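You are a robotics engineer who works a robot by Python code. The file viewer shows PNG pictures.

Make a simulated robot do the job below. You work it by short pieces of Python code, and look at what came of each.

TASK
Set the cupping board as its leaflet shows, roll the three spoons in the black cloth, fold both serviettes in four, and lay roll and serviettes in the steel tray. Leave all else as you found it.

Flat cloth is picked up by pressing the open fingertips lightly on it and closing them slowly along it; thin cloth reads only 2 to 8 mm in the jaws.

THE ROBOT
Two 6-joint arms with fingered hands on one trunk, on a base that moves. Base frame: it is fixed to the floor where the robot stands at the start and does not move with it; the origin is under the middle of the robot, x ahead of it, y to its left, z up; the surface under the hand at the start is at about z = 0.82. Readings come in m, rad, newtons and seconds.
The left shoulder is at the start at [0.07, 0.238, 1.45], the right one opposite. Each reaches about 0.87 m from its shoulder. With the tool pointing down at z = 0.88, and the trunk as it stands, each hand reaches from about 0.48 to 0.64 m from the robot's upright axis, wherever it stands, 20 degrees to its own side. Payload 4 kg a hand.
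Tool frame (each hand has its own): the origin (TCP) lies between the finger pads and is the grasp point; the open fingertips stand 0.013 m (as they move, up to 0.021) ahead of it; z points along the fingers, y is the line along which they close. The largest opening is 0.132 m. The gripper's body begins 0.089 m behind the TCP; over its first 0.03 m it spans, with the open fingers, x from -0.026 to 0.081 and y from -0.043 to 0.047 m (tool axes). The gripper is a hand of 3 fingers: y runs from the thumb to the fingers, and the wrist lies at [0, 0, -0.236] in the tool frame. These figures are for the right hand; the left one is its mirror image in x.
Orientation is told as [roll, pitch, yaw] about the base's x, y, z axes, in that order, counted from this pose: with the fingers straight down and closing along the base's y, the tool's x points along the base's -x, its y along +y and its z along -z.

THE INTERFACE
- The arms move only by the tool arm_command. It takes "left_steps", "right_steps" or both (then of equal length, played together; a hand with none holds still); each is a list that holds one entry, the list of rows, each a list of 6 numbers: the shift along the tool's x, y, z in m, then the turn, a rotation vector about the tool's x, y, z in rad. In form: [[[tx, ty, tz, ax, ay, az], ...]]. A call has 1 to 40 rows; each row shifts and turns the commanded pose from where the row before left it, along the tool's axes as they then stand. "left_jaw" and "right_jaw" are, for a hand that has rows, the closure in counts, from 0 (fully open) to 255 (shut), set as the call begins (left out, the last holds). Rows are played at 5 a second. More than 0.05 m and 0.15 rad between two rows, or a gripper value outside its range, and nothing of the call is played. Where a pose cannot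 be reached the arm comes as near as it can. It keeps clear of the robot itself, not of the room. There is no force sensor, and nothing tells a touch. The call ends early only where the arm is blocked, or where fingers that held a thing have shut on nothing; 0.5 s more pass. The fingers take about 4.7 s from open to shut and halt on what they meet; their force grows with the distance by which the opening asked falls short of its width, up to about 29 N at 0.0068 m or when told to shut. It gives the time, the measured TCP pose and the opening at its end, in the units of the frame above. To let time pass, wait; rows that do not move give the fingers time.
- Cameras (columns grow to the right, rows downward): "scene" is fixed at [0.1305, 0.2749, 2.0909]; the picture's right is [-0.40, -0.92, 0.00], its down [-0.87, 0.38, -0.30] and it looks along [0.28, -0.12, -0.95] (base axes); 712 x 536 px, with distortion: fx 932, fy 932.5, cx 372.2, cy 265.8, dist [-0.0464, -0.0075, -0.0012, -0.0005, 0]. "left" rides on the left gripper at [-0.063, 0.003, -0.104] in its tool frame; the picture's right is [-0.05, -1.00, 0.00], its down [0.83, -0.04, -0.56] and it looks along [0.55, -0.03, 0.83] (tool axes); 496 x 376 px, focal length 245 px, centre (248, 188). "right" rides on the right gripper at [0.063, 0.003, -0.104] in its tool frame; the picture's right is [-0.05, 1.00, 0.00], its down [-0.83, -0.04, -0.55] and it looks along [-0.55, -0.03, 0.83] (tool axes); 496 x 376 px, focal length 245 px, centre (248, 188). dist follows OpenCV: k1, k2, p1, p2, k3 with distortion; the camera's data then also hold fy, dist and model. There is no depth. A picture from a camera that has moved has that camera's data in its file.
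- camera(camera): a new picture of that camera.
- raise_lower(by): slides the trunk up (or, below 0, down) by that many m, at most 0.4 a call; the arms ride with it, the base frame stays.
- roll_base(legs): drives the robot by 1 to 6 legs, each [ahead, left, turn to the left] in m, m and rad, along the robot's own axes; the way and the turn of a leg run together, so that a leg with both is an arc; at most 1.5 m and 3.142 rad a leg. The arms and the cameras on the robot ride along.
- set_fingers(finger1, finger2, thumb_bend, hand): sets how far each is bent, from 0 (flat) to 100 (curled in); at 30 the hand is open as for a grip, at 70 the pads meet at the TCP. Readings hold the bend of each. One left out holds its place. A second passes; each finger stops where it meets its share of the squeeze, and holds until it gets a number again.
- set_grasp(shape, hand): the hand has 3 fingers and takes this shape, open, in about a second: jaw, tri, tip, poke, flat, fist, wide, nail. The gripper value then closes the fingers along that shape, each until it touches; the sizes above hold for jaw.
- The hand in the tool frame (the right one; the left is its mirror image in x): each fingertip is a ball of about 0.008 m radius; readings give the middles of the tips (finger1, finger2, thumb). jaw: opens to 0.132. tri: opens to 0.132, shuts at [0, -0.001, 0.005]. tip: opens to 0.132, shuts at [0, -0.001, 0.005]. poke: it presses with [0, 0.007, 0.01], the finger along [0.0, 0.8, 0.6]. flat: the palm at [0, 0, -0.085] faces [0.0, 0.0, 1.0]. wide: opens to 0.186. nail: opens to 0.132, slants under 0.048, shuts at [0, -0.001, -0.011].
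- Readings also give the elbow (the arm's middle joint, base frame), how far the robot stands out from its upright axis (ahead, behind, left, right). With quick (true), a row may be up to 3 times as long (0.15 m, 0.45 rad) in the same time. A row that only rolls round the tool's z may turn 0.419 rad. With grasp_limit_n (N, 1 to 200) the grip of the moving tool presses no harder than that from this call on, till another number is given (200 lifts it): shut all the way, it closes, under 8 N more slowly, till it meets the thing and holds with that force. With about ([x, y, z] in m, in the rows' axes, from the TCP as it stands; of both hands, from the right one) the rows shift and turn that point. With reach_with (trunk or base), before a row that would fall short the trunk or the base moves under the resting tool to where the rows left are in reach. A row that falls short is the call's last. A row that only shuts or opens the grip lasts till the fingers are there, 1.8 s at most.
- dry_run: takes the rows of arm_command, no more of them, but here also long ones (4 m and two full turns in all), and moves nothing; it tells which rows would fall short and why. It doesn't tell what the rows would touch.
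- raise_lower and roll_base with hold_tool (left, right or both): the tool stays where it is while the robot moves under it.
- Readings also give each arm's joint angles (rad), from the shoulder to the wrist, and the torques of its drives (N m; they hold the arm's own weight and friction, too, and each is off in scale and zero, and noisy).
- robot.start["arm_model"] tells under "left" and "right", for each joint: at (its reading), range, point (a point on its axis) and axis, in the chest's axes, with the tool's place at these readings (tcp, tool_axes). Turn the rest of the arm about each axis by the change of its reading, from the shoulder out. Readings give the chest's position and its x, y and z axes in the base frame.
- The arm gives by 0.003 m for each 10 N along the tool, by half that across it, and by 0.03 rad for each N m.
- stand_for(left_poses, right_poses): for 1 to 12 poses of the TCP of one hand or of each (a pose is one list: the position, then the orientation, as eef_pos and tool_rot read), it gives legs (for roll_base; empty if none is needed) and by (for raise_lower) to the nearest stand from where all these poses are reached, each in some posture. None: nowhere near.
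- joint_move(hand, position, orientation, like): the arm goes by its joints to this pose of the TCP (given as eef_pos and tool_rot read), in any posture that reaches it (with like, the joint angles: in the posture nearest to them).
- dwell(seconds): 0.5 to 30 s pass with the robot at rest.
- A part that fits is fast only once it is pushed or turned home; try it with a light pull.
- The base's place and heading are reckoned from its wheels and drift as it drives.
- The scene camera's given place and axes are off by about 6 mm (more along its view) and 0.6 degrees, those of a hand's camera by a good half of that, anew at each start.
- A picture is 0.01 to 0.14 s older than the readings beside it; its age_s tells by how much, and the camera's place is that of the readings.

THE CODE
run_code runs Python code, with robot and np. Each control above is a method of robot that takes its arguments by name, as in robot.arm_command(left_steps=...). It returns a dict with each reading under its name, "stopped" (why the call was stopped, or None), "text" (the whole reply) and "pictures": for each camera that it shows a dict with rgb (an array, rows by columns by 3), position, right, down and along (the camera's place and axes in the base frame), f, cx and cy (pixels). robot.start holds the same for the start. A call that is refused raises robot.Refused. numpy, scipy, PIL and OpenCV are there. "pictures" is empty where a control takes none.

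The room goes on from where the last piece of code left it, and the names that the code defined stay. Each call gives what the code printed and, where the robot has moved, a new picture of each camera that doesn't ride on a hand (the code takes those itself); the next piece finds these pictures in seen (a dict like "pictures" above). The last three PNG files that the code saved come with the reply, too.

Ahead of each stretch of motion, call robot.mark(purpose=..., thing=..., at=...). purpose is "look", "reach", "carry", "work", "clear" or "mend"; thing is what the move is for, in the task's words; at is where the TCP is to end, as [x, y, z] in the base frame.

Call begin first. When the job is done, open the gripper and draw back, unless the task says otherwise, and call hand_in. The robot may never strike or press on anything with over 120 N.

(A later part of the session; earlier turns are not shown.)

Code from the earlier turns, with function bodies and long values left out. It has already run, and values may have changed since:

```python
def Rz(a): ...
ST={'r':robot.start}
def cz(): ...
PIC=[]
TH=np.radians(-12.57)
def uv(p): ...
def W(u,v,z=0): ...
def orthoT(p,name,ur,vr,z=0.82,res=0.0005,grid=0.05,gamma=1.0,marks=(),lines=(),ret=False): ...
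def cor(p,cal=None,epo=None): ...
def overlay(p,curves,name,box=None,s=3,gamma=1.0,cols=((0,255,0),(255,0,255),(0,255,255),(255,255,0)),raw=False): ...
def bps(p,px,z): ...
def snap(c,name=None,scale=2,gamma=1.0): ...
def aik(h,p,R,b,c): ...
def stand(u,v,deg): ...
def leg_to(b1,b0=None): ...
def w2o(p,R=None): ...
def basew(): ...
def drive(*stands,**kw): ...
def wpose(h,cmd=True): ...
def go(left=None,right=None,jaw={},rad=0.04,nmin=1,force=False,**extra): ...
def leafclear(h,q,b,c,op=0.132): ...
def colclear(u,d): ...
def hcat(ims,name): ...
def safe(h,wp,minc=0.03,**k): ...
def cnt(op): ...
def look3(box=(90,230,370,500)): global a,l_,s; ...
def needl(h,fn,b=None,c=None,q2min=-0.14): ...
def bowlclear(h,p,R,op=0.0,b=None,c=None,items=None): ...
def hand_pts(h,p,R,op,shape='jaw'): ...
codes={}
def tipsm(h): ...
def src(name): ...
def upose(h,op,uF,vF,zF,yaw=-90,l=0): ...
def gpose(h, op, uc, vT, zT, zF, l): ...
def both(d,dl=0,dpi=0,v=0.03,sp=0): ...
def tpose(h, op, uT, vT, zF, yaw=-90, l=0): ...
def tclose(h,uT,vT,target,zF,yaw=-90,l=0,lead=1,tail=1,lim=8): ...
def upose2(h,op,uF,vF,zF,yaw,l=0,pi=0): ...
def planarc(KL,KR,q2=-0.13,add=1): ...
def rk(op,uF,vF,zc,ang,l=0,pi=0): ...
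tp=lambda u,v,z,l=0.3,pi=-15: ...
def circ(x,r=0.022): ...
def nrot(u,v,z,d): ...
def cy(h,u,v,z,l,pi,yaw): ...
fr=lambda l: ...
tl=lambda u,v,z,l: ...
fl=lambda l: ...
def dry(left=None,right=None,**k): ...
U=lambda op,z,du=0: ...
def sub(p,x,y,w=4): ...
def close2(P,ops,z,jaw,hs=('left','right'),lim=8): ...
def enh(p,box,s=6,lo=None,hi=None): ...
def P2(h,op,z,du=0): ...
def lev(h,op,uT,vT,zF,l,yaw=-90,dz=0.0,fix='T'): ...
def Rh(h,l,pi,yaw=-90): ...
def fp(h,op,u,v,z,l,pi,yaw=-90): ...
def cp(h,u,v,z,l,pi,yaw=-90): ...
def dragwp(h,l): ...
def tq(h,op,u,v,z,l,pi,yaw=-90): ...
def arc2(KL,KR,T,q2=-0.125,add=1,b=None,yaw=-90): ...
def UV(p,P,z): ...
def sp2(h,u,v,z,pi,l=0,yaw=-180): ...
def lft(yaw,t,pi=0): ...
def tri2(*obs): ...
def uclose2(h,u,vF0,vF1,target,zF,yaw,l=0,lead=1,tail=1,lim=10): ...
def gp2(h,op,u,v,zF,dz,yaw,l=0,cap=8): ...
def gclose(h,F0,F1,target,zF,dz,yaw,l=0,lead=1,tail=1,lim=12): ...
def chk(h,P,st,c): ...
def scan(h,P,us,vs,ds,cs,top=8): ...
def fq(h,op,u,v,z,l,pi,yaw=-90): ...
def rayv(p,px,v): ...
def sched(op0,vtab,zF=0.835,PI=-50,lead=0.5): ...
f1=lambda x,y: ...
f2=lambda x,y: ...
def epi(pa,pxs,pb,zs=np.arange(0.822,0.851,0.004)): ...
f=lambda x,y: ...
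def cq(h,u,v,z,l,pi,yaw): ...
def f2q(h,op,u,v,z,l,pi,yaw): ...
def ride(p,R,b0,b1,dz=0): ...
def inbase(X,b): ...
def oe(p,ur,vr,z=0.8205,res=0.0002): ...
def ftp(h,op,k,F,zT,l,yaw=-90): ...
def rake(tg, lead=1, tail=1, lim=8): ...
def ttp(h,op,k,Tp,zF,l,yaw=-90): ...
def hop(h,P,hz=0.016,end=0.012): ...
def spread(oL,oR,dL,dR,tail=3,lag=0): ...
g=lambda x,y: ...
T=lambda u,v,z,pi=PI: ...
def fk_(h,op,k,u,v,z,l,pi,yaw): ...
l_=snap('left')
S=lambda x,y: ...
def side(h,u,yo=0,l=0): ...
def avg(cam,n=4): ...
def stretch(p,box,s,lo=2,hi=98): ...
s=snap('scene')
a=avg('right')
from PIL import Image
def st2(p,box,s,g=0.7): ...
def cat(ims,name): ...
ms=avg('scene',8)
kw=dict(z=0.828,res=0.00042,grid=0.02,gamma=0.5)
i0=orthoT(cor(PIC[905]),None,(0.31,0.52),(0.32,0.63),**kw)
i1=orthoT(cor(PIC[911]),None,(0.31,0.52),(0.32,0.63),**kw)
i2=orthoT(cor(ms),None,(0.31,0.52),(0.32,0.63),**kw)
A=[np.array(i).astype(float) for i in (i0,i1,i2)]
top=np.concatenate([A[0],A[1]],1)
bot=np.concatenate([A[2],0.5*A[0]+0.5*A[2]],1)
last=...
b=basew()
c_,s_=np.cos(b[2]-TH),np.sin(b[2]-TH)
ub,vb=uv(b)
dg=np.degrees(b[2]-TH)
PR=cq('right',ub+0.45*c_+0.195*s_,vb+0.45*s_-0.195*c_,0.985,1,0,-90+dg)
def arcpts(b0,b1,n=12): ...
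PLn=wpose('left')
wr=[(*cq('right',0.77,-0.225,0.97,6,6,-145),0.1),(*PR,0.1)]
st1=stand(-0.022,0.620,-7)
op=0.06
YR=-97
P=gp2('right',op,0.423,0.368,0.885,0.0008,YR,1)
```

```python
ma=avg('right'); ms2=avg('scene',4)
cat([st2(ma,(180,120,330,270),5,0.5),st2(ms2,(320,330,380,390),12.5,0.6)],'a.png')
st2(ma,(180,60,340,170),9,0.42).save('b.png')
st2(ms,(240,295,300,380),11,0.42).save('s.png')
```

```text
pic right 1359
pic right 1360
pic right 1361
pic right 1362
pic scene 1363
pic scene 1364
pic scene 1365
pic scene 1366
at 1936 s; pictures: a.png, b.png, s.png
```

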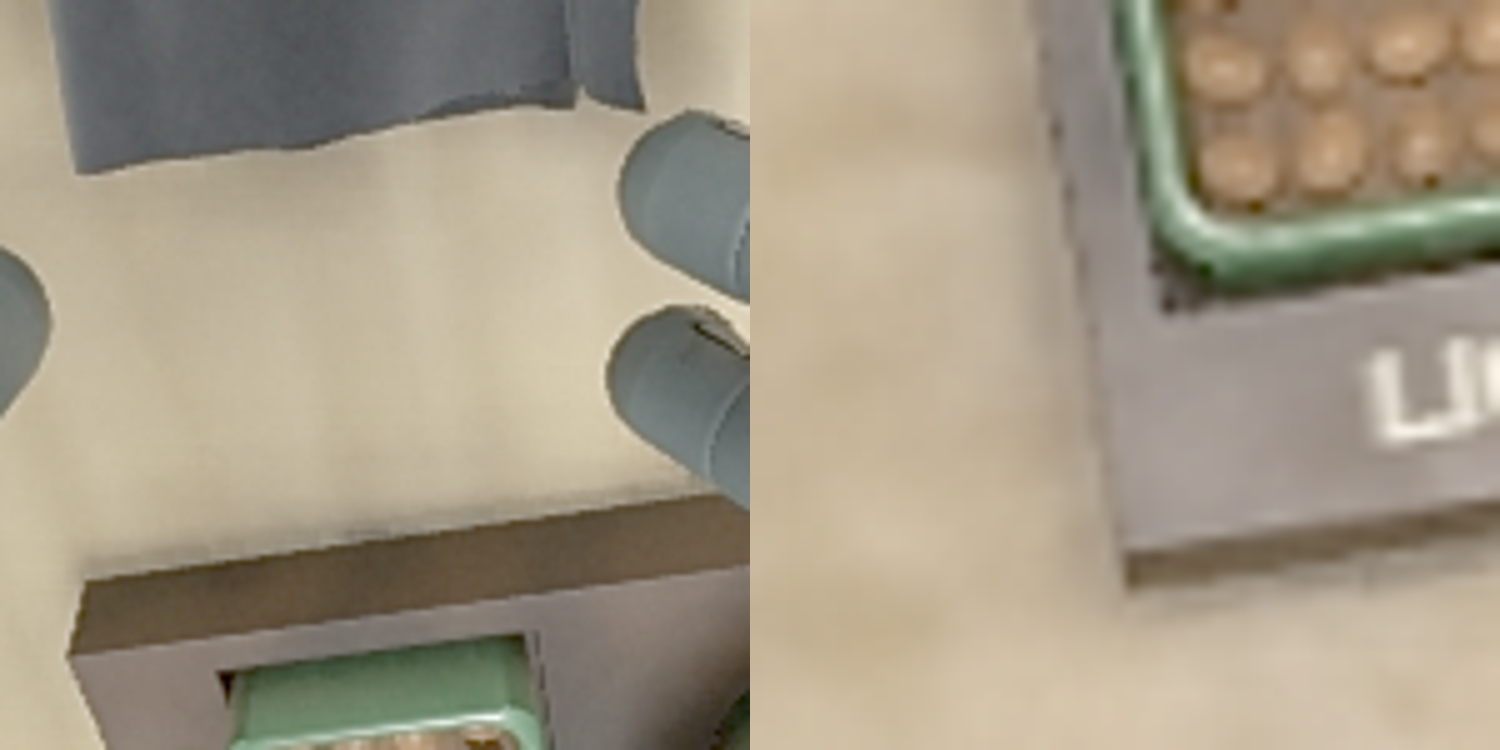

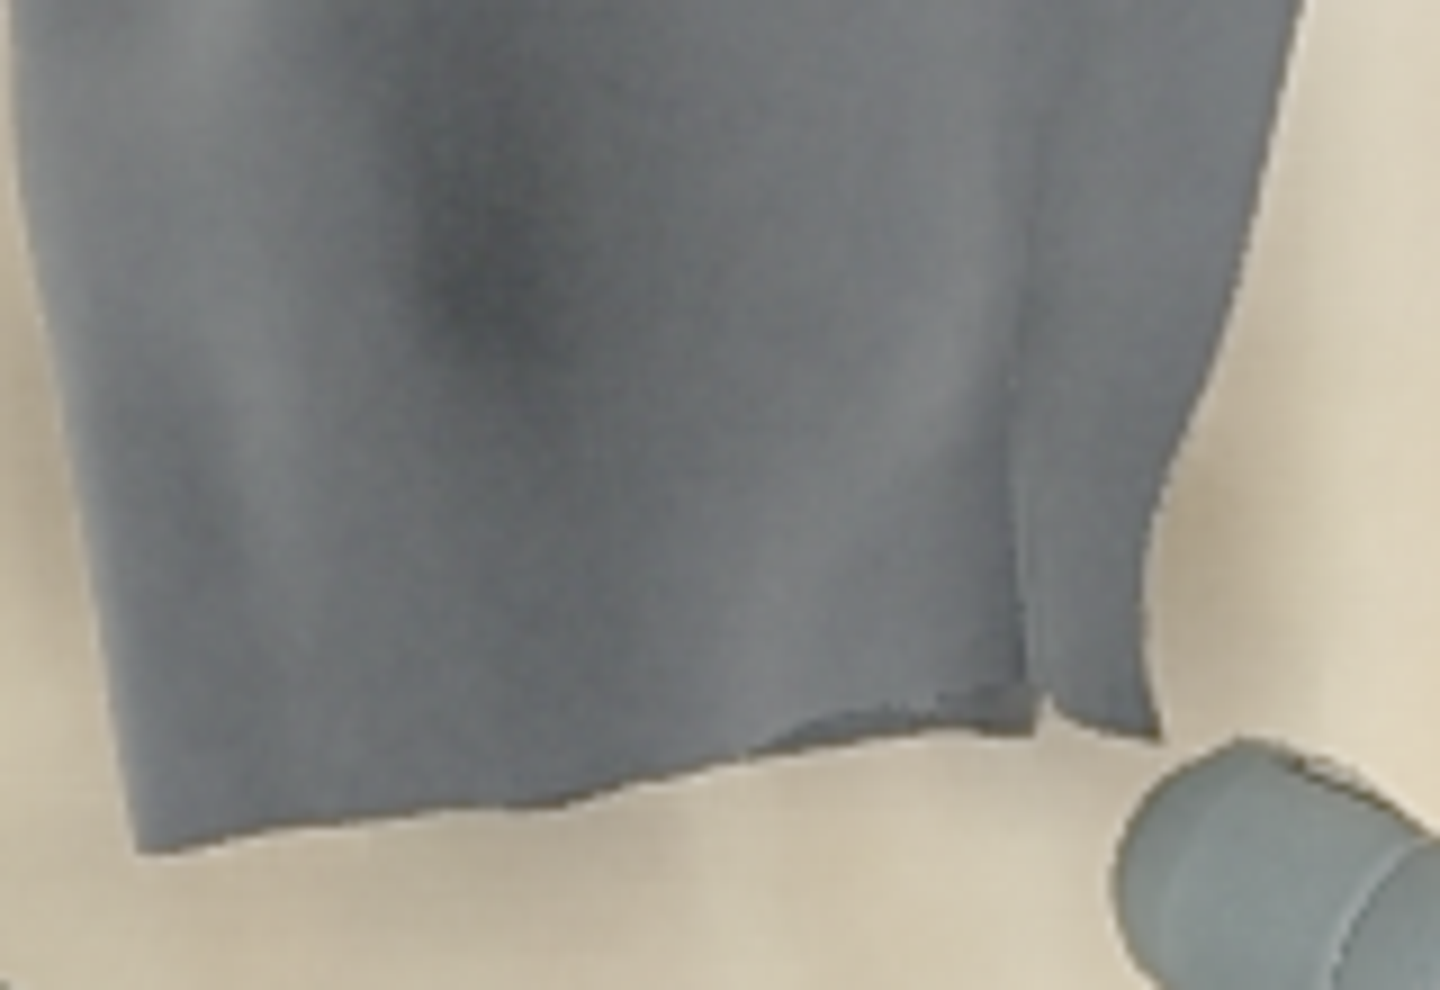

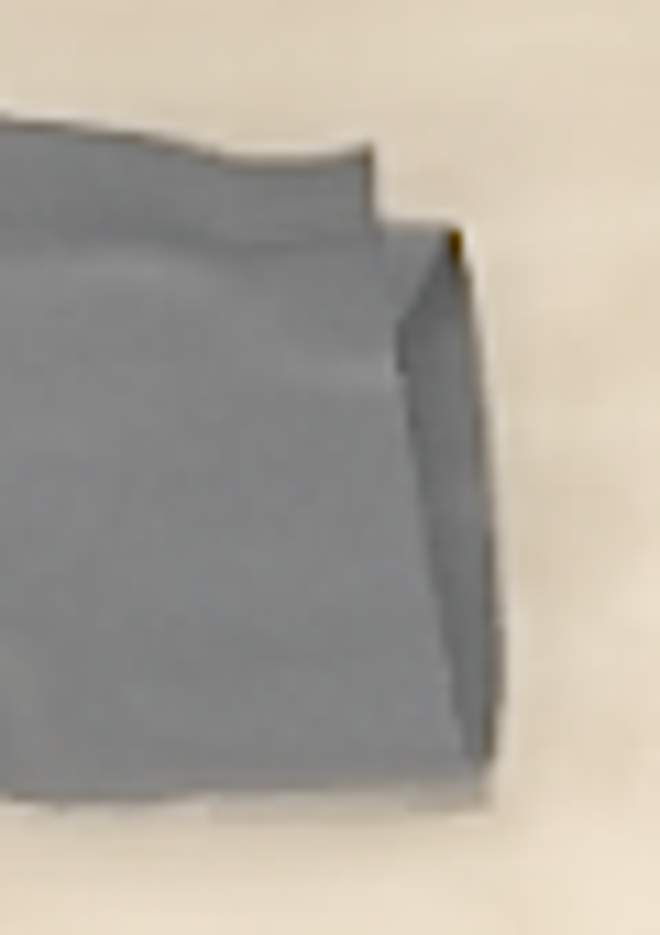

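```python
hb=[(180+68/5,120+656/5),(180+85/5,120+581/5)]; sb=[(320+(1127-750)/12.5,330+555/12.5),(320+(1128-750)/12.5,330+590/12.5)]
for z,h_,s_ in ((0.841,hb[0],sb[0]),(0.822,hb[1],sb[1])):
    print(z,uv(bps(ma,np.array([h_]),z)[0]).round(4),uv(bps(ms2,np.array([s_]),z)[0]).round(4))
off=uv(bps(ma,np.array([hb[0]]),0.841)[0])-uv(bps(ms2,np.array([sb[0]]),0.841)[0]); print(off)
pts={'near corner':((180+140/9,60+853/9),(240+490/11,295+770/11)),'far fold':((180+1033/9,60+735/9),(240+460/11,295+228/11)),'flap corner':((180+1161/9,60+742/9),(240+372/11,295+145/11))}
for n,(h_,s_) in pts.items():
    zs=np.arange(0.82,0.865,0.001); D=[uv(bps(ma,np.array([h_]),z)[0])-uv(bps(ms,np.array([s_]),z)[0])-off for z in zs]; i=int(np.argmin([np.linalg.norm(d) for d in D]))
    print(n,round(zs[i],3),uv(bps(ma,np.array([h_]),zs[i])[0]).round(4),D[i].round(4))
print(tipsm('right'))
```

```text
0.841 [0.3211 0.2801] [0.3138 0.2748]
0.822 [0.3208 0.2802] [0.3136 0.275 ]
[0.0074 0.0053]
near corner 0.836 [0.3488 0.3692] [-0.003   0.0036]
far fold 0.82 [0.4209 0.3599] [-0.0046  0.0012]
flap corner 0.843 [0.4273 0.3678] [-0.0047  0.0009]
[(0.4238, 0.3769, 0.8843), (0.4216, 0.3531, 0.8847), (0.3467, 0.3752, 0.8851)]
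at 1936 s; pictures: none, as the robot has not moved
```

```python
op=0.06; YR=-96; F=(0.4215,0.377)
wr=[(*gp2('right',op,*F,0.855,0.0008,YR,0.5),0.06),(*gp2('right',op,*F,0.829,0.0008,YR,0.5),0.025)]
safe('right',wr,0.03,op=op,rad=0.003); go(right=wr,rad=0.003,grasp_limit_n=10)
a1=snap('right'); print(tipsm('right'))
robot.mark(purpose='reach',thing='roll (gather its right end)',at=[float(x) for x in w2o(W(0.39,0.381,0.834))])
gclose('right',F,(0.411,0.3785),0.03,0.8288,0.0008,YR,0.5,tail=1,lim=10)
a2=snap('right'); print(tipsm('right'))
hcat([overlay(k,[],None,box=(110,20,410,300),s=2.55,gamma=0.5) for k in (a1,a2)],'a.png')
```

```text
right rows 8 margin 0.08 leaflet (0.127, 'f1', [0.384, 0.381])
  right at [0.4483 0.3344 0.8349] err mm [ 0.7 -1.4  0.9] deg 0.45 open 0.0592 bend [52.0, 52.0, 52.0] cz 1.456
pic right 1367
[(0.4223, 0.3879, 0.8301), (0.4213, 0.3636, 0.8307), (0.346, 0.3843, 0.8309)]
  right at [0.4521 0.334  0.8345] err mm [ 0.2 -1.1  0.7] deg 0.48 open 0.0209 bend [65.0, 64.0, 65.0] cz 1.456
pic right 1368
[(0.4074, 0.39, 0.8299), (0.4045, 0.366, 0.8304), (0.3721, 0.3818, 0.8317)]
at 1940 s; pictures: scene, a.png
```

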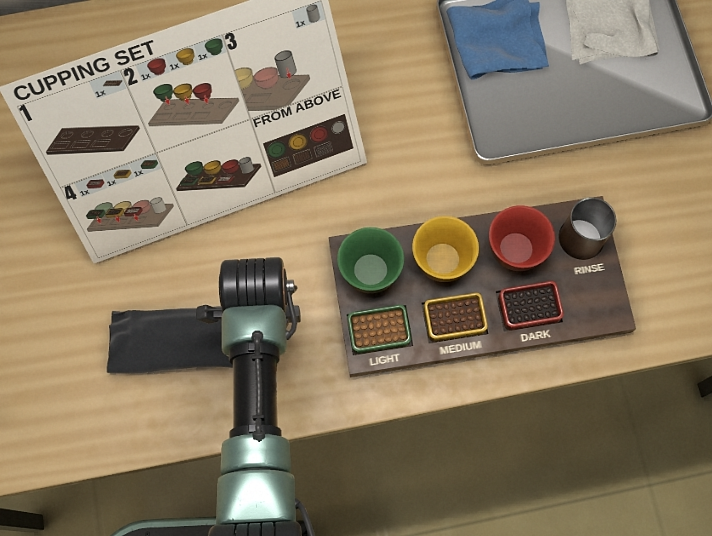

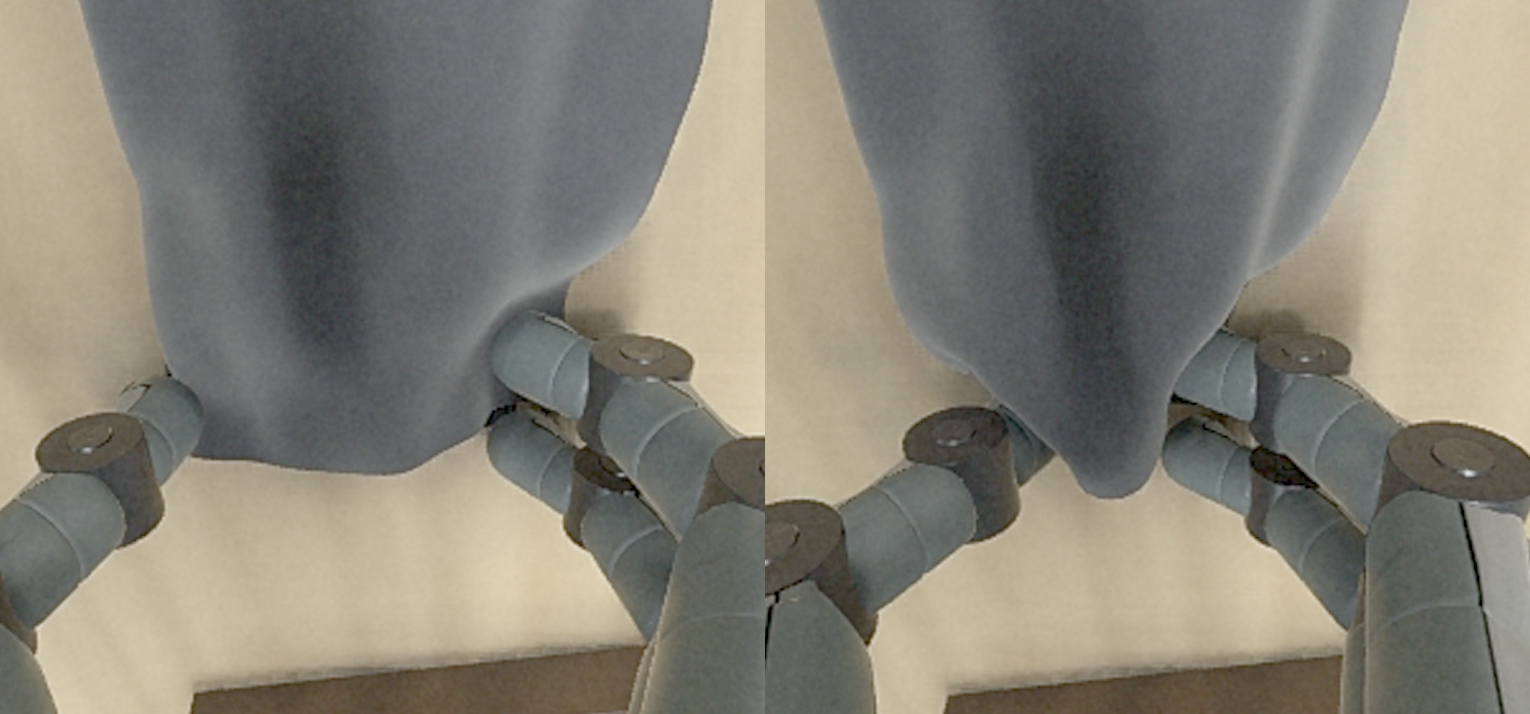

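```python
ma=avg('right',5)
im=ma['rgb'][110:250,150:340].astype(float); im=np.clip(im/110,0,1)**0.7*255
Image.fromarray(im.astype(np.uint8)).resize((190*7,140*7),Image.BICUBIC).save('a.png')
im=a1['rgb'][110:250,150:340].astype(float); im=np.clip(im/110,0,1)**0.7*255
Image.fromarray(im.astype(np.uint8)).resize((190*7,140*7),Image.BICUBIC).save('b.png')
print(ST['r']['right_opening'],ST['r']['right_bend'],tipsm('right'))
```

```text
pic right 1369
pic right 1370
pic right 1371
pic right 1372
pic right 1373
0.0209 [65.0, 64.0, 65.0] [(0.4074, 0.39, 0.8299), (0.4045, 0.366, 0.8304), (0.3721, 0.3818, 0.8317)]
at 1940 s; pictures: a.png, b.png
```

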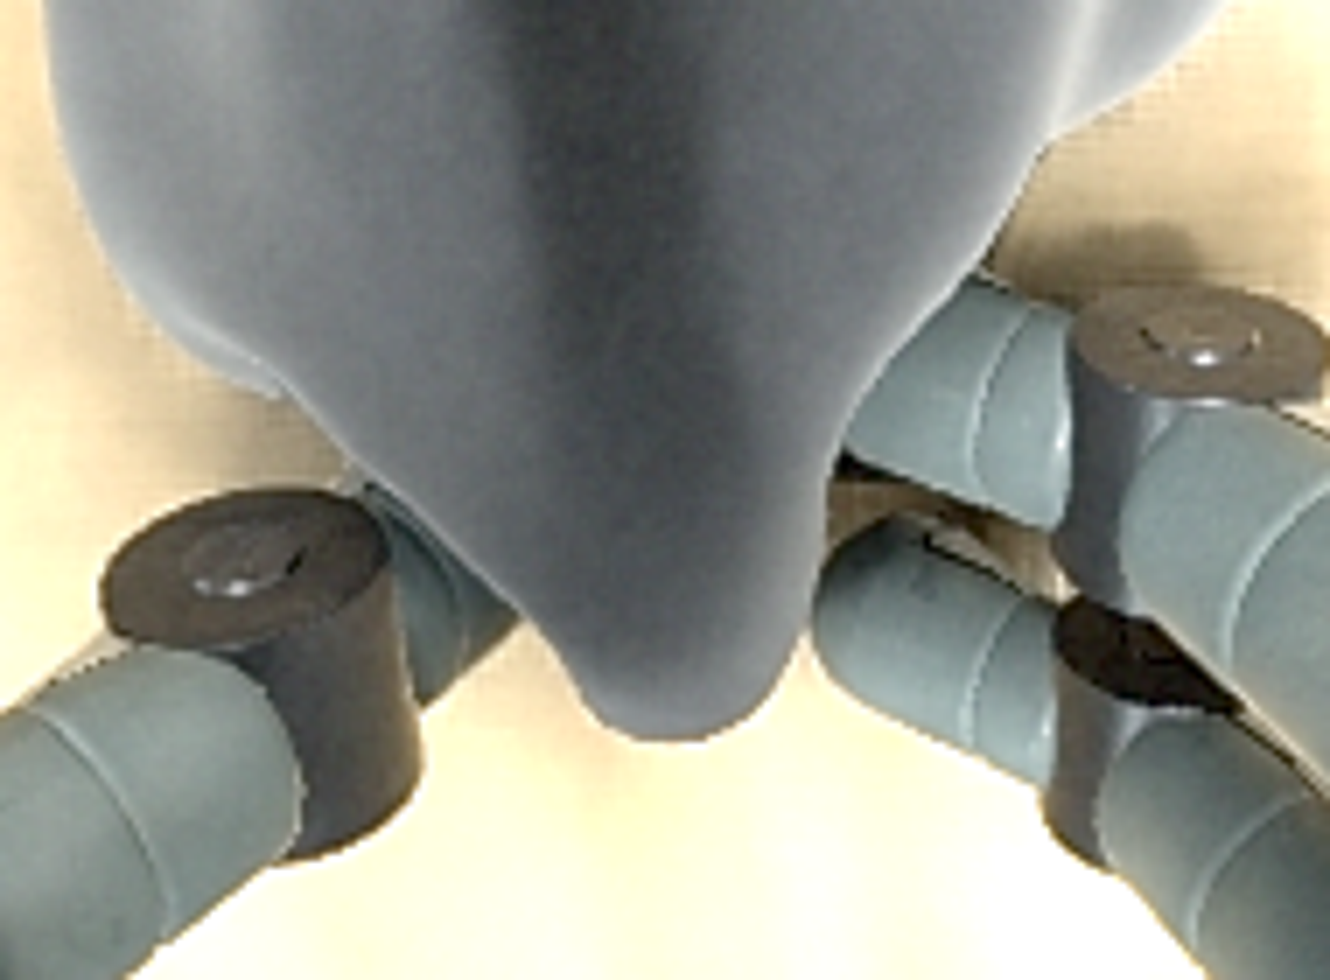

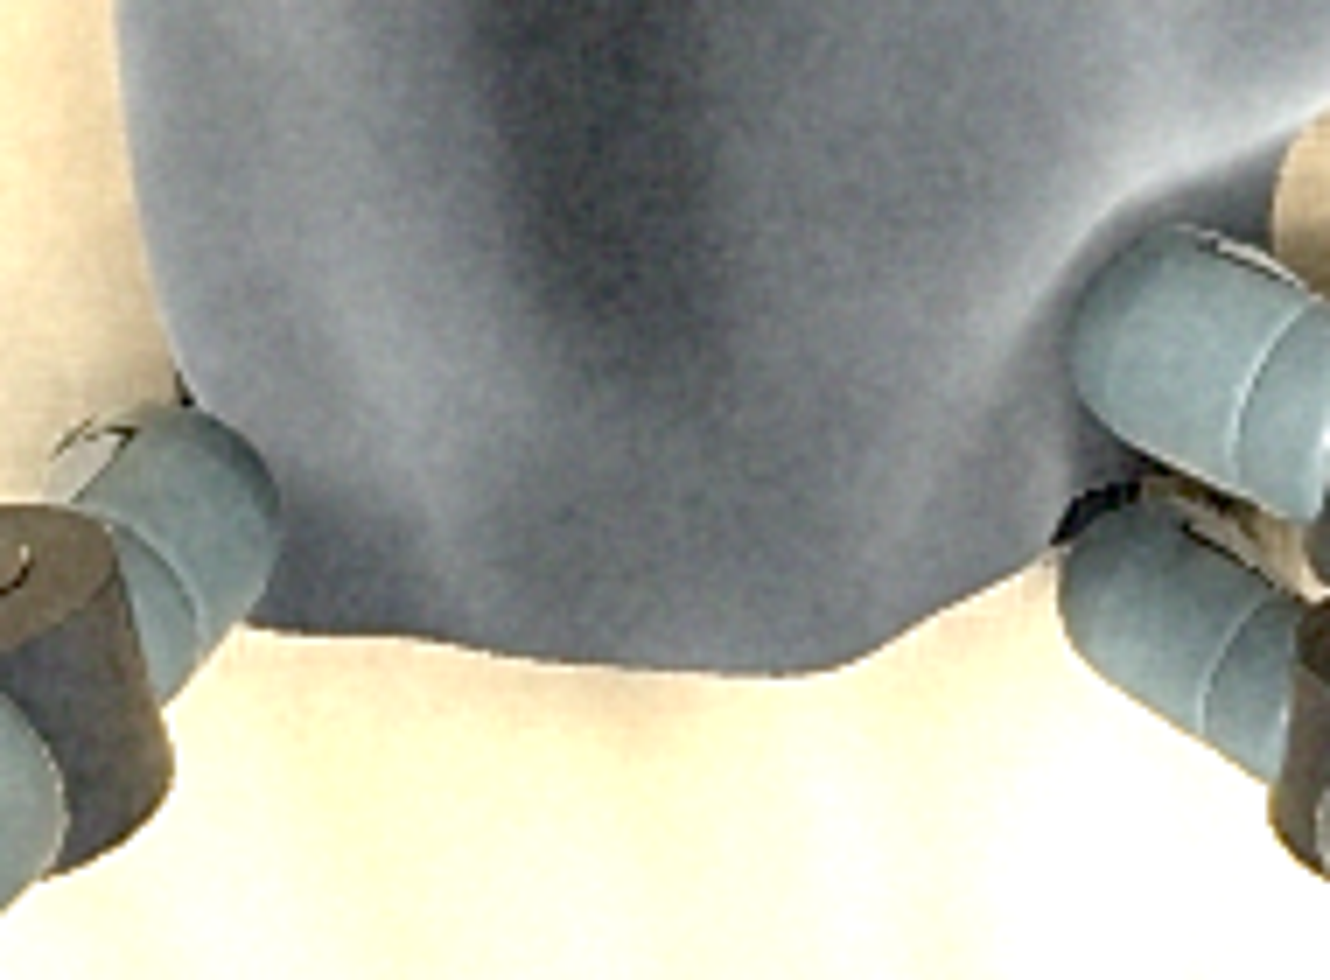

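```python
gclose('right',(0.408,0.379),(0.401,0.381),0.0,0.8288,0.0008,YR,0.5,tail=2,lim=10)
a2=avg('right',3); print(tipsm('right'))
def hi(p,box,s,top=110):
    im=p['rgb'][box[1]:box[3],box[0]:box[2]].astype(float); im=np.clip(im/top,0,1)**0.7*255
    return Image.fromarray(im.astype(np.uint8)).resize((int(im.shape[1]*s),int(im.shape[0]*s)),Image.BICUBIC)
hi(a2,(130,60,360,260),5.5).save('a.png')
```

```text
right at [0.457  0.3339 0.8337] err mm [ 0.1 -1.4 -0.1] deg 0.46 open 0.0064 bend [70.0, 72.0, 71.0] cz 1.456
pic right 1374
pic right 1375
pic right 1376
[(0.4034, 0.3909, 0.8297), (0.3977, 0.3679, 0.8313), (0.3887, 0.3807, 0.8327)]
at 1941 s; pictures: scene, a.png
```

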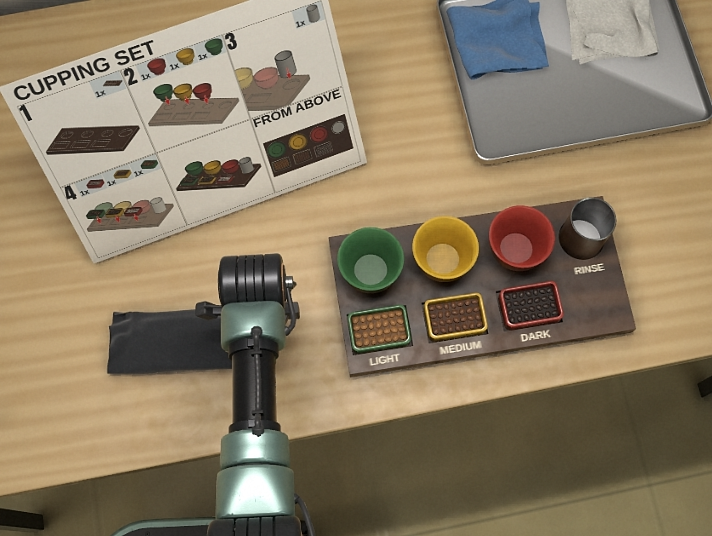

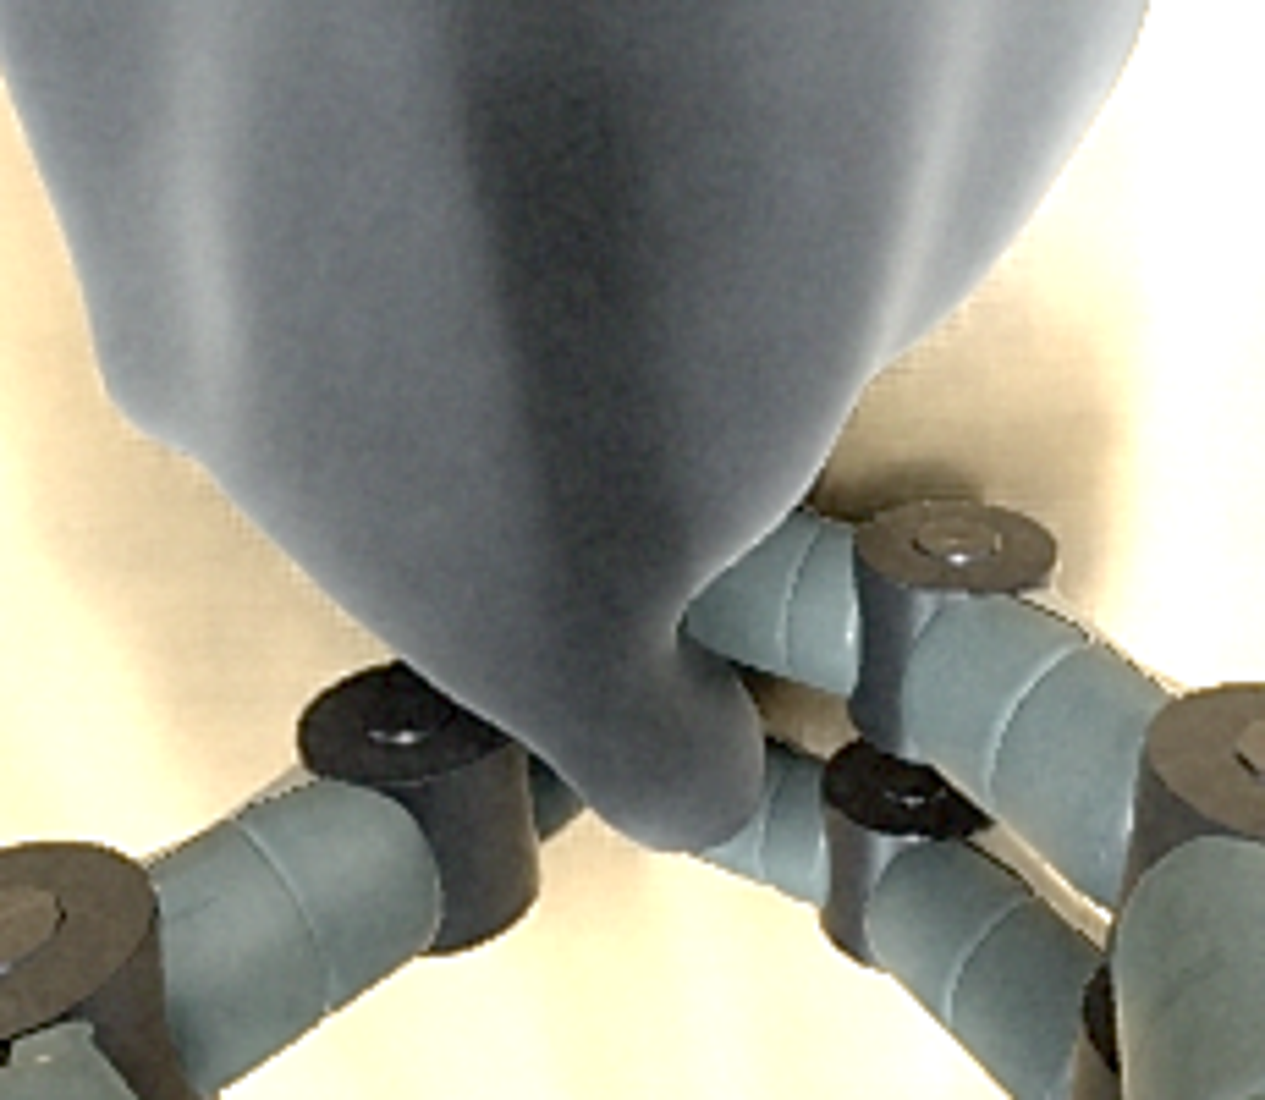

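```python
ms2=avg('scene',6)
hcat([orthoT(cor(k),None,(0.34,0.50),(0.48,0.63),z=0.828,res=0.0002,grid=0.01,gamma=0.42) for k in (ms,ms2)],'s.png')
p,R=wpose('right'); c=p+0.0046*R[:,2]; print(uv(c),c[2])
for st in [(-0.035,0.46,-7),(-0.035,0.47,-7),(-0.035,0.48,-7),(-0.035,0.49,-7),(-0.035,0.50,-7)]:
    bb=np.array(stand(*st))
    lL=needl('left',lambda l:gp2('left',0.06,0.455,0.58,0.829,0.0008,-97,l),b=bb,q2min=-0.15)
    lR=needl('right',lambda l:cq('right',0.395,0.383,0.84,l,0,-96),b=bb,q2min=-0.15)
    print(st,lL,lR,bowlclear('right',*cq('right',0.395,0.383,0.84,lR,0,-96),0.0,b=bb))
```

```text
pic scene 1377
pic scene 1378
pic scene 1379
pic scene 1380
pic scene 1381
pic scene 1382
[0.393  0.3818] 0.8291999847692256
(-0.035, 0.46, -7) 0.0 36.5 (0.034, 'hand')
(-0.035, 0.47, -7) 1.5 34.0 (0.037, 'hand')
(-0.035, 0.48, -7) 4.0 31.5 (0.041, 'hand')
(-0.035, 0.49, -7) 6.0 29.0 (0.045, 'hand')
(-0.035, 0.5, -7) 8.5 26.5 (0.049, 'hand')
at 1941 s; pictures: s.png
```

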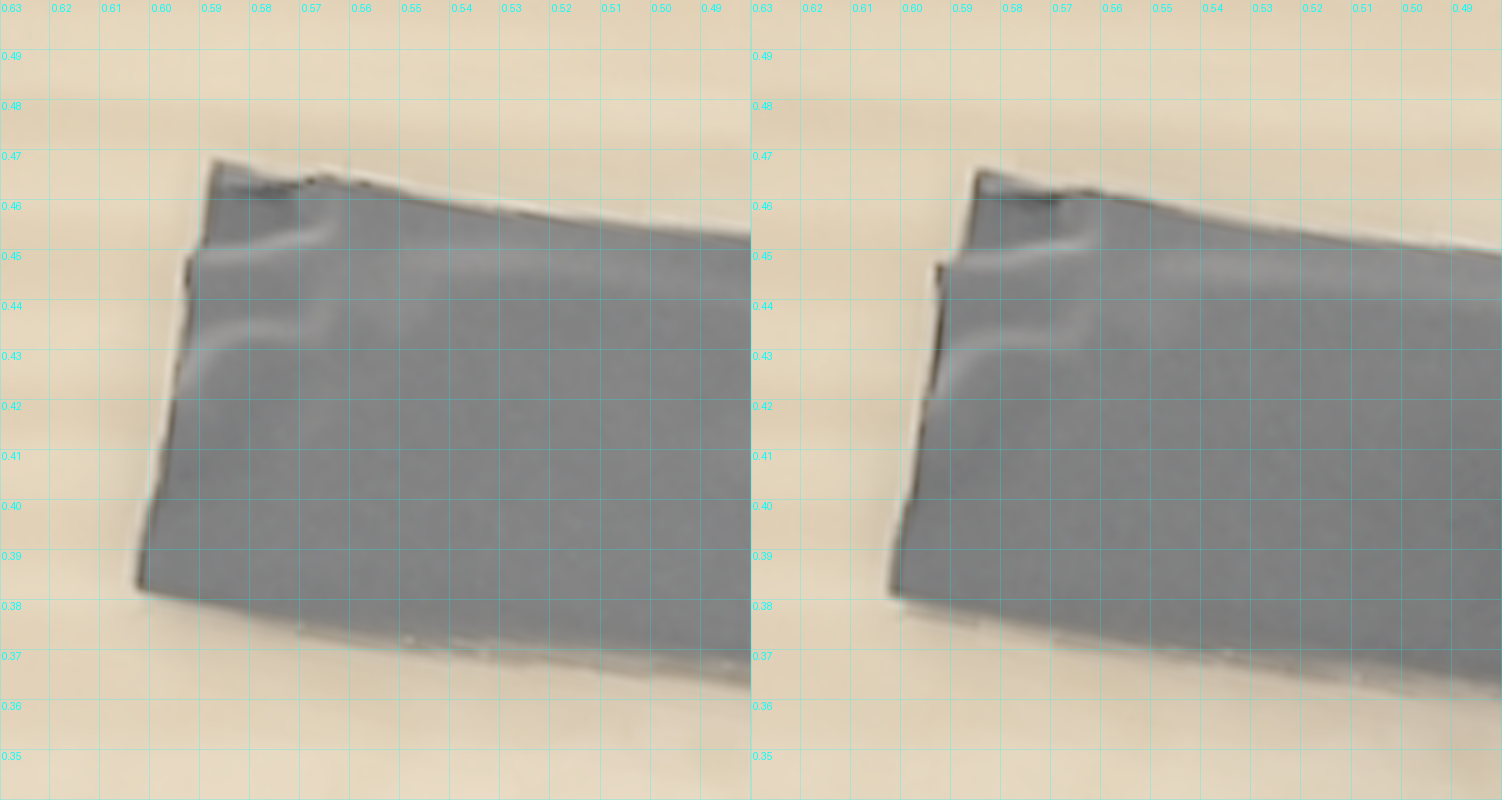

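```python
st2_=stand(-0.035,0.474,-7)
PLh=gp2('left',0.064,0.457,0.583,0.905,0.0008,-97,4)
PLb=ride(*PLh,st2_,basew()); print(uv(PLb[0]),chk('left',[PLb],None,cz()))
wr=[(*cq('right',0.3935,0.383,0.835,14,0,-96),0.02),(*cq('right',0.394,0.386,0.840,36,0,-96),0.02)]
print([round(float(hand_pts('right',*w[:2],0.0)[:,2].min()),4) for w in wr],bowlclear('right',*wr[-1][:2],0.0))
robot.mark(purpose='reach',thing='roll (left end)',at=[float(x) for x in w2o(W(0.42,0.584,0.834))])
safe('left',[(*PLb,0.08)],0.04,op=0.064); safe('right',wr,0.04,op=0,rad=0.003)
go(left=[(*PLb,0.08)],right=wr,rad=0.003,jaw={'left':cnt(0.064)},nmin=9)
a1=snap('right'); print(tipsm('right'))
drive(st2_,hold_tool='right')
print(tipsm('right'),ST['r']['right_opening'])
PLh=gp2('left',0.064,0.457,0.583,0.875,0.0008,-97,4); print(chk('left',[PLh],None,cz()))
safe('left',[(*PLh,0.06)],0.03,op=0.064); go(left=[(*PLh,0.06)])
look3((60,230,330,420))
hcat([orthoT(cor(k),None,(0.34,0.50),(0.48,0.63),z=0.828,res=0.0002,grid=0.01,gamma=0.42) for k in (l_,s)],'b.png')
```

```text
[0.4207 0.7445] [(-0.16, 0.33)]
[0.8317, 0.8326] (0.037, 'hand')
left rows 10 margin 0.02 leaflet (0.149, 'f1', [0.421, 0.745])
right rows 7 margin 0.10 leaflet (0.12, 'f1', [0.393, 0.382])
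  left at [0.5367 0.6919 0.9093] err mm [ 0.5  1.5 -0.7] deg 0.17 open 0.0634 bend [51.0, 51.0, 51.0] cz 1.4559
  right at [0.4575 0.3348 0.8428] err mm [-0.3 -1.9 -0.9] deg 0.41 open 0.0026 bend [70.0, 72.0, 72.0] cz 1.4559
pic right 1383
[(0.4046, 0.3931, 0.8465), (0.3968, 0.3728, 0.8328), (0.3883, 0.383, 0.8409)]
legs [[ 0.01  -0.146 -0.023]] stopped None now [-0.0304  0.4792] deg -6.8 ep 59 t 1948.2
[(0.405, 0.3971, 0.8467), (0.3973, 0.3767, 0.833), (0.3887, 0.3868, 0.8411)] 0.0026
[(-0.17, 0.43)]
left rows 3 margin 0.01 leaflet (0.08, 'f1', [0.417, 0.588])
  left at [0.5105 0.535  0.8802] err mm [ 0.  -1.1  0.2] deg 0.26 open 0.0634 bend [51.0, 51.0, 51.0] cz 1.4559
pic right 1384
pic left 1385
pic scene 1386
at 1950 s; pictures: scene, a.png, s.png, b.png
```

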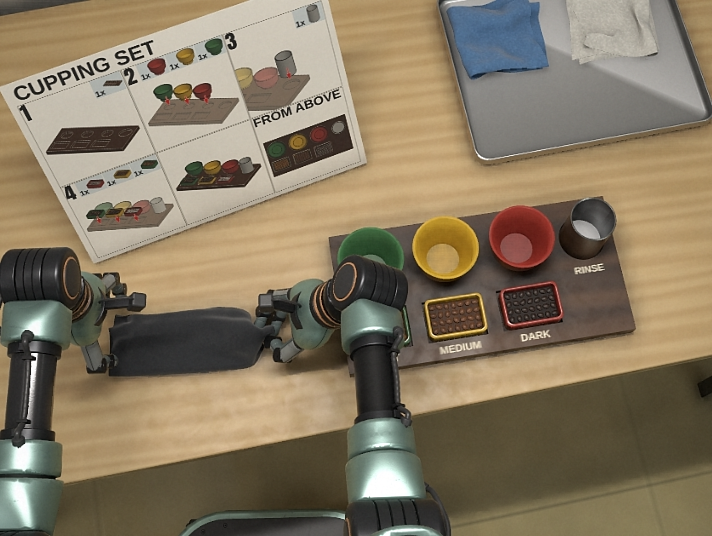

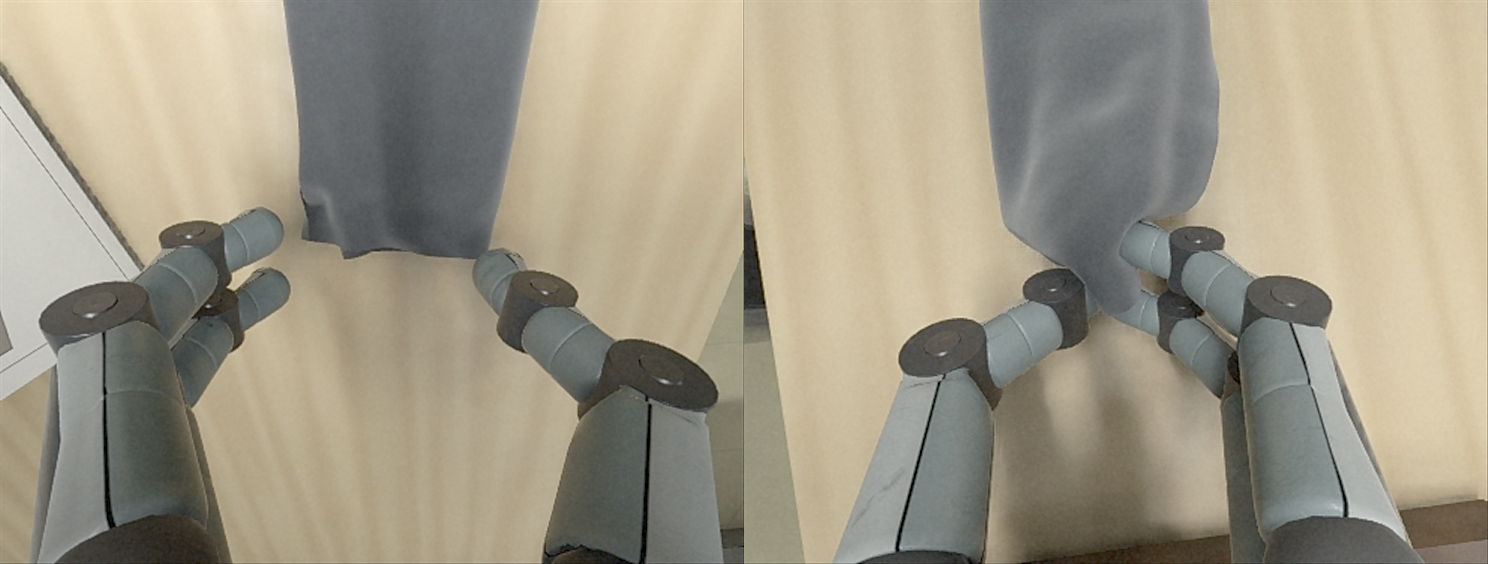

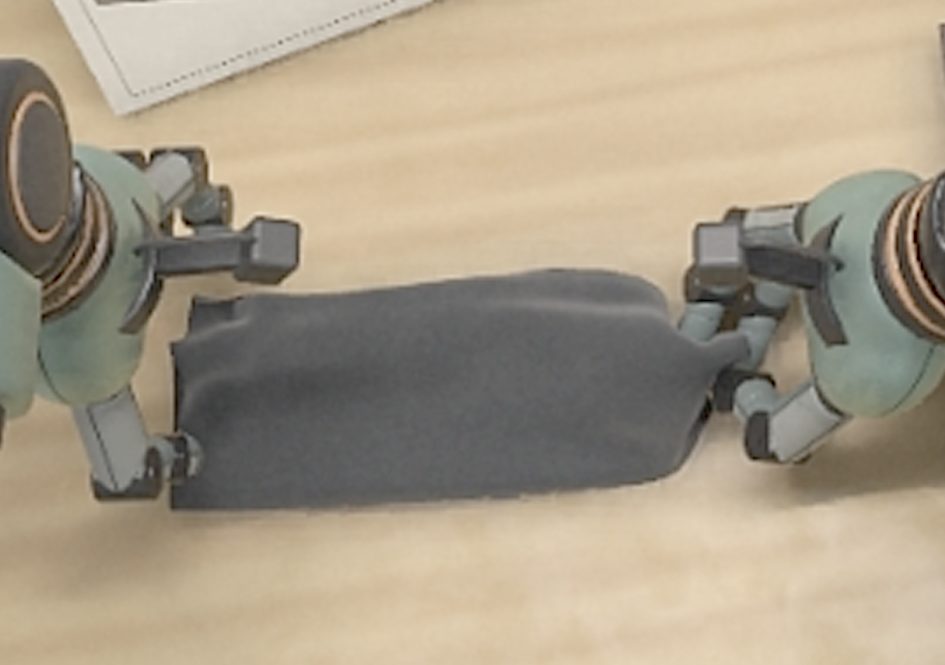

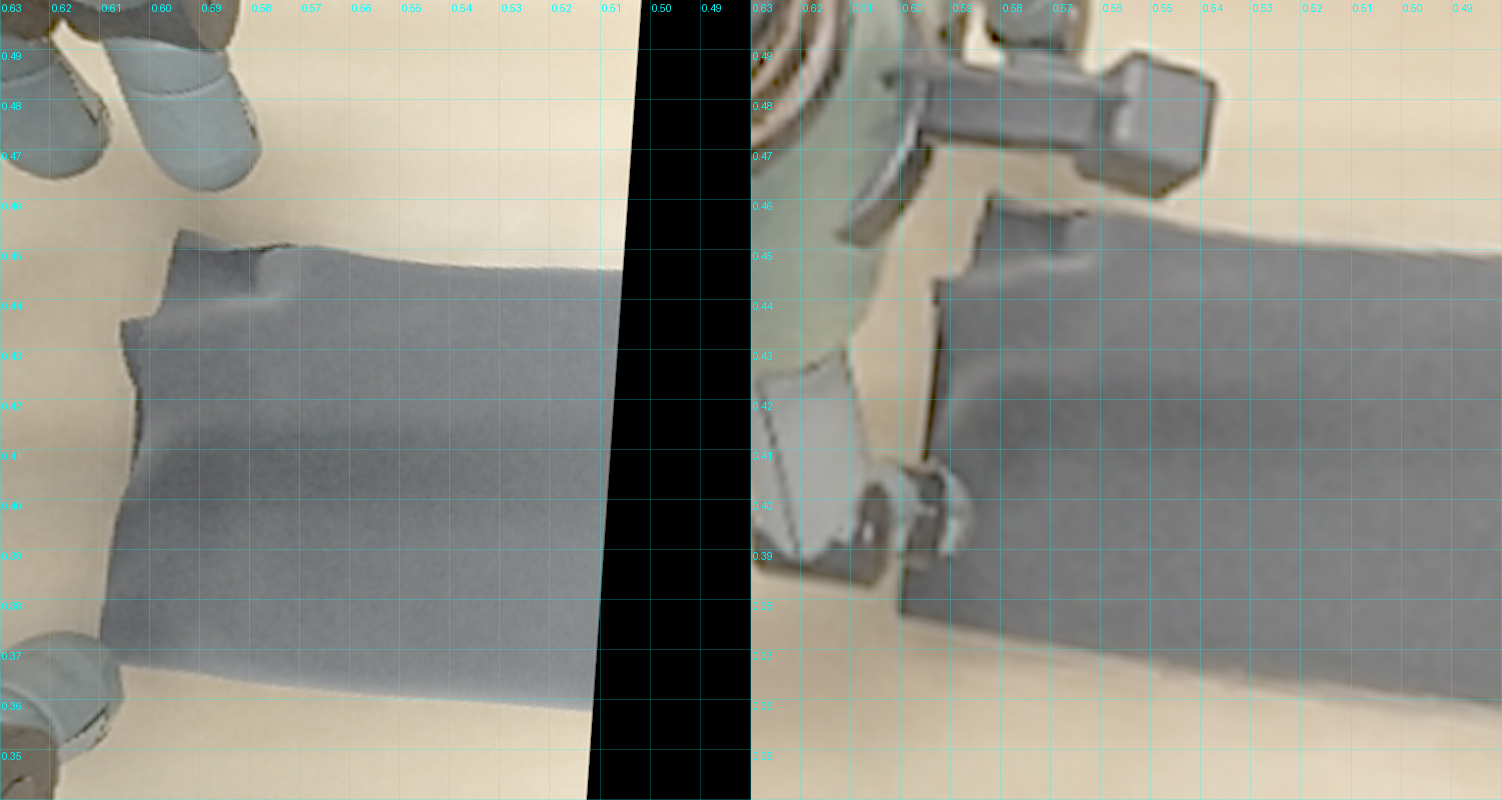

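```python
op=0.058; YL=-94; F=(0.440,0.588)
LL=max(needl('left',lambda l:gp2('left',o_,*F_,0.829,0.0008,YL,l),q2min=-0.155) for o_,F_ in ((op,F),(0.0,(0.413,0.590)))); print(LL)
wl=[(*gp2('left',op,*F,0.855,0.0008,YL,LL),0.05),(*gp2('left',op,*F,0.8288,0.0008,YL,LL),0.025)]
safe('left',wl,0.03,op=op,rad=0.003); go(left=wl,rad=0.003,jaw={'left':cnt(op)},grasp_limit_n=10)
l1=snap('left'); print(tipsm('left'))
hi(l1,(130,60,360,260),5.5).save('a.png')
```

```text
3.5
left rows 8 margin 0.01 leaflet (0.073, 'f1', [0.403, 0.591])
  left at [0.4972 0.5395 0.8356] err mm [ 0.4 -1.3  1.8] deg 0.16 open 0.0576 bend [53.0, 53.0, 52.0] cz 1.456
pic left 1387
[(0.4395, 0.5744, 0.8302), (0.4405, 0.5995, 0.8296), (0.3661, 0.5918, 0.8316)]
at 1952 s; pictures: scene, a.png
```

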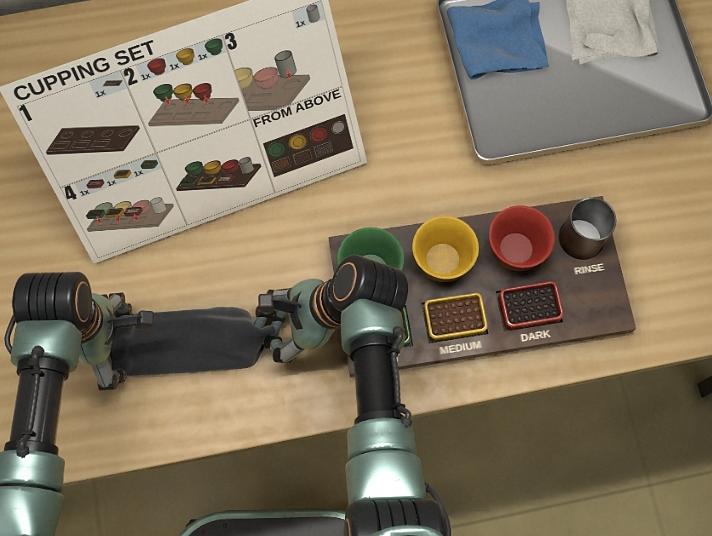

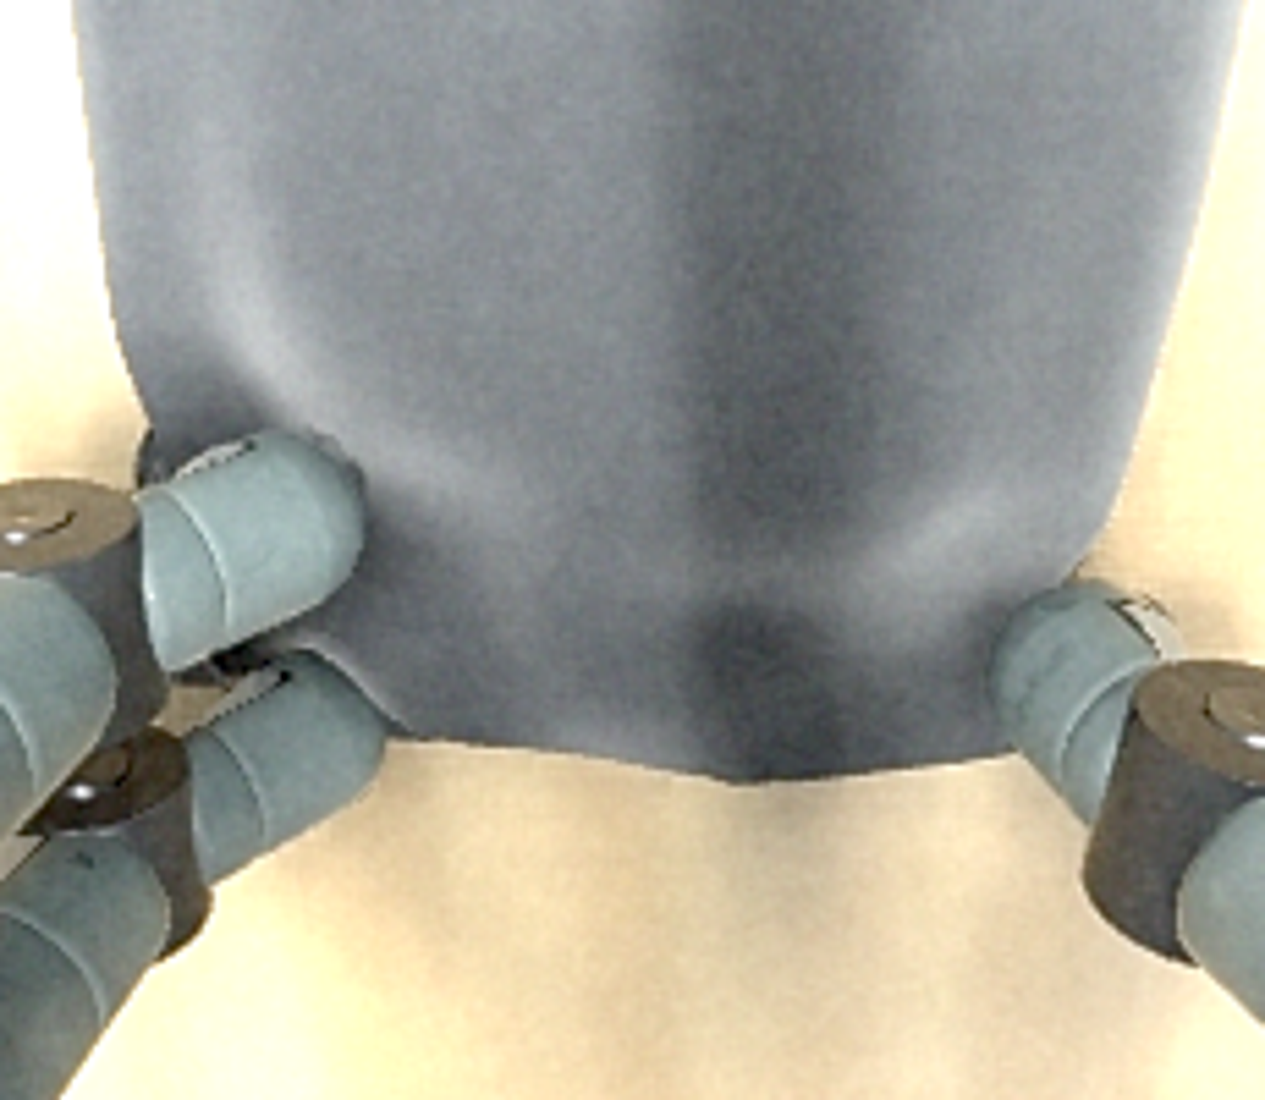

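```python
robot.mark(purpose='reach',thing='roll (gather its left end)',at=[float(x) for x in w2o(W(0.403,0.591,0.834))])
gclose('left',F,(0.421,0.590),0.022,0.8288,0.0008,YL,LL,tail=1,lim=10)
l1=snap('left'); print(tipsm('left'))
hi(l1,(130,60,360,260),5.5).save('a.png')
```

```text
left at [0.4958 0.5403 0.8345] err mm [-0.1 -1.4  0.7] deg 0.19 open 0.0174 bend [66.0, 67.0, 65.0] cz 1.4559
pic left 1388
[(0.416, 0.5767, 0.8312), (0.4178, 0.6005, 0.8294), (0.3873, 0.5909, 0.8314)]
at 1954 s; pictures: scene, a.png
```

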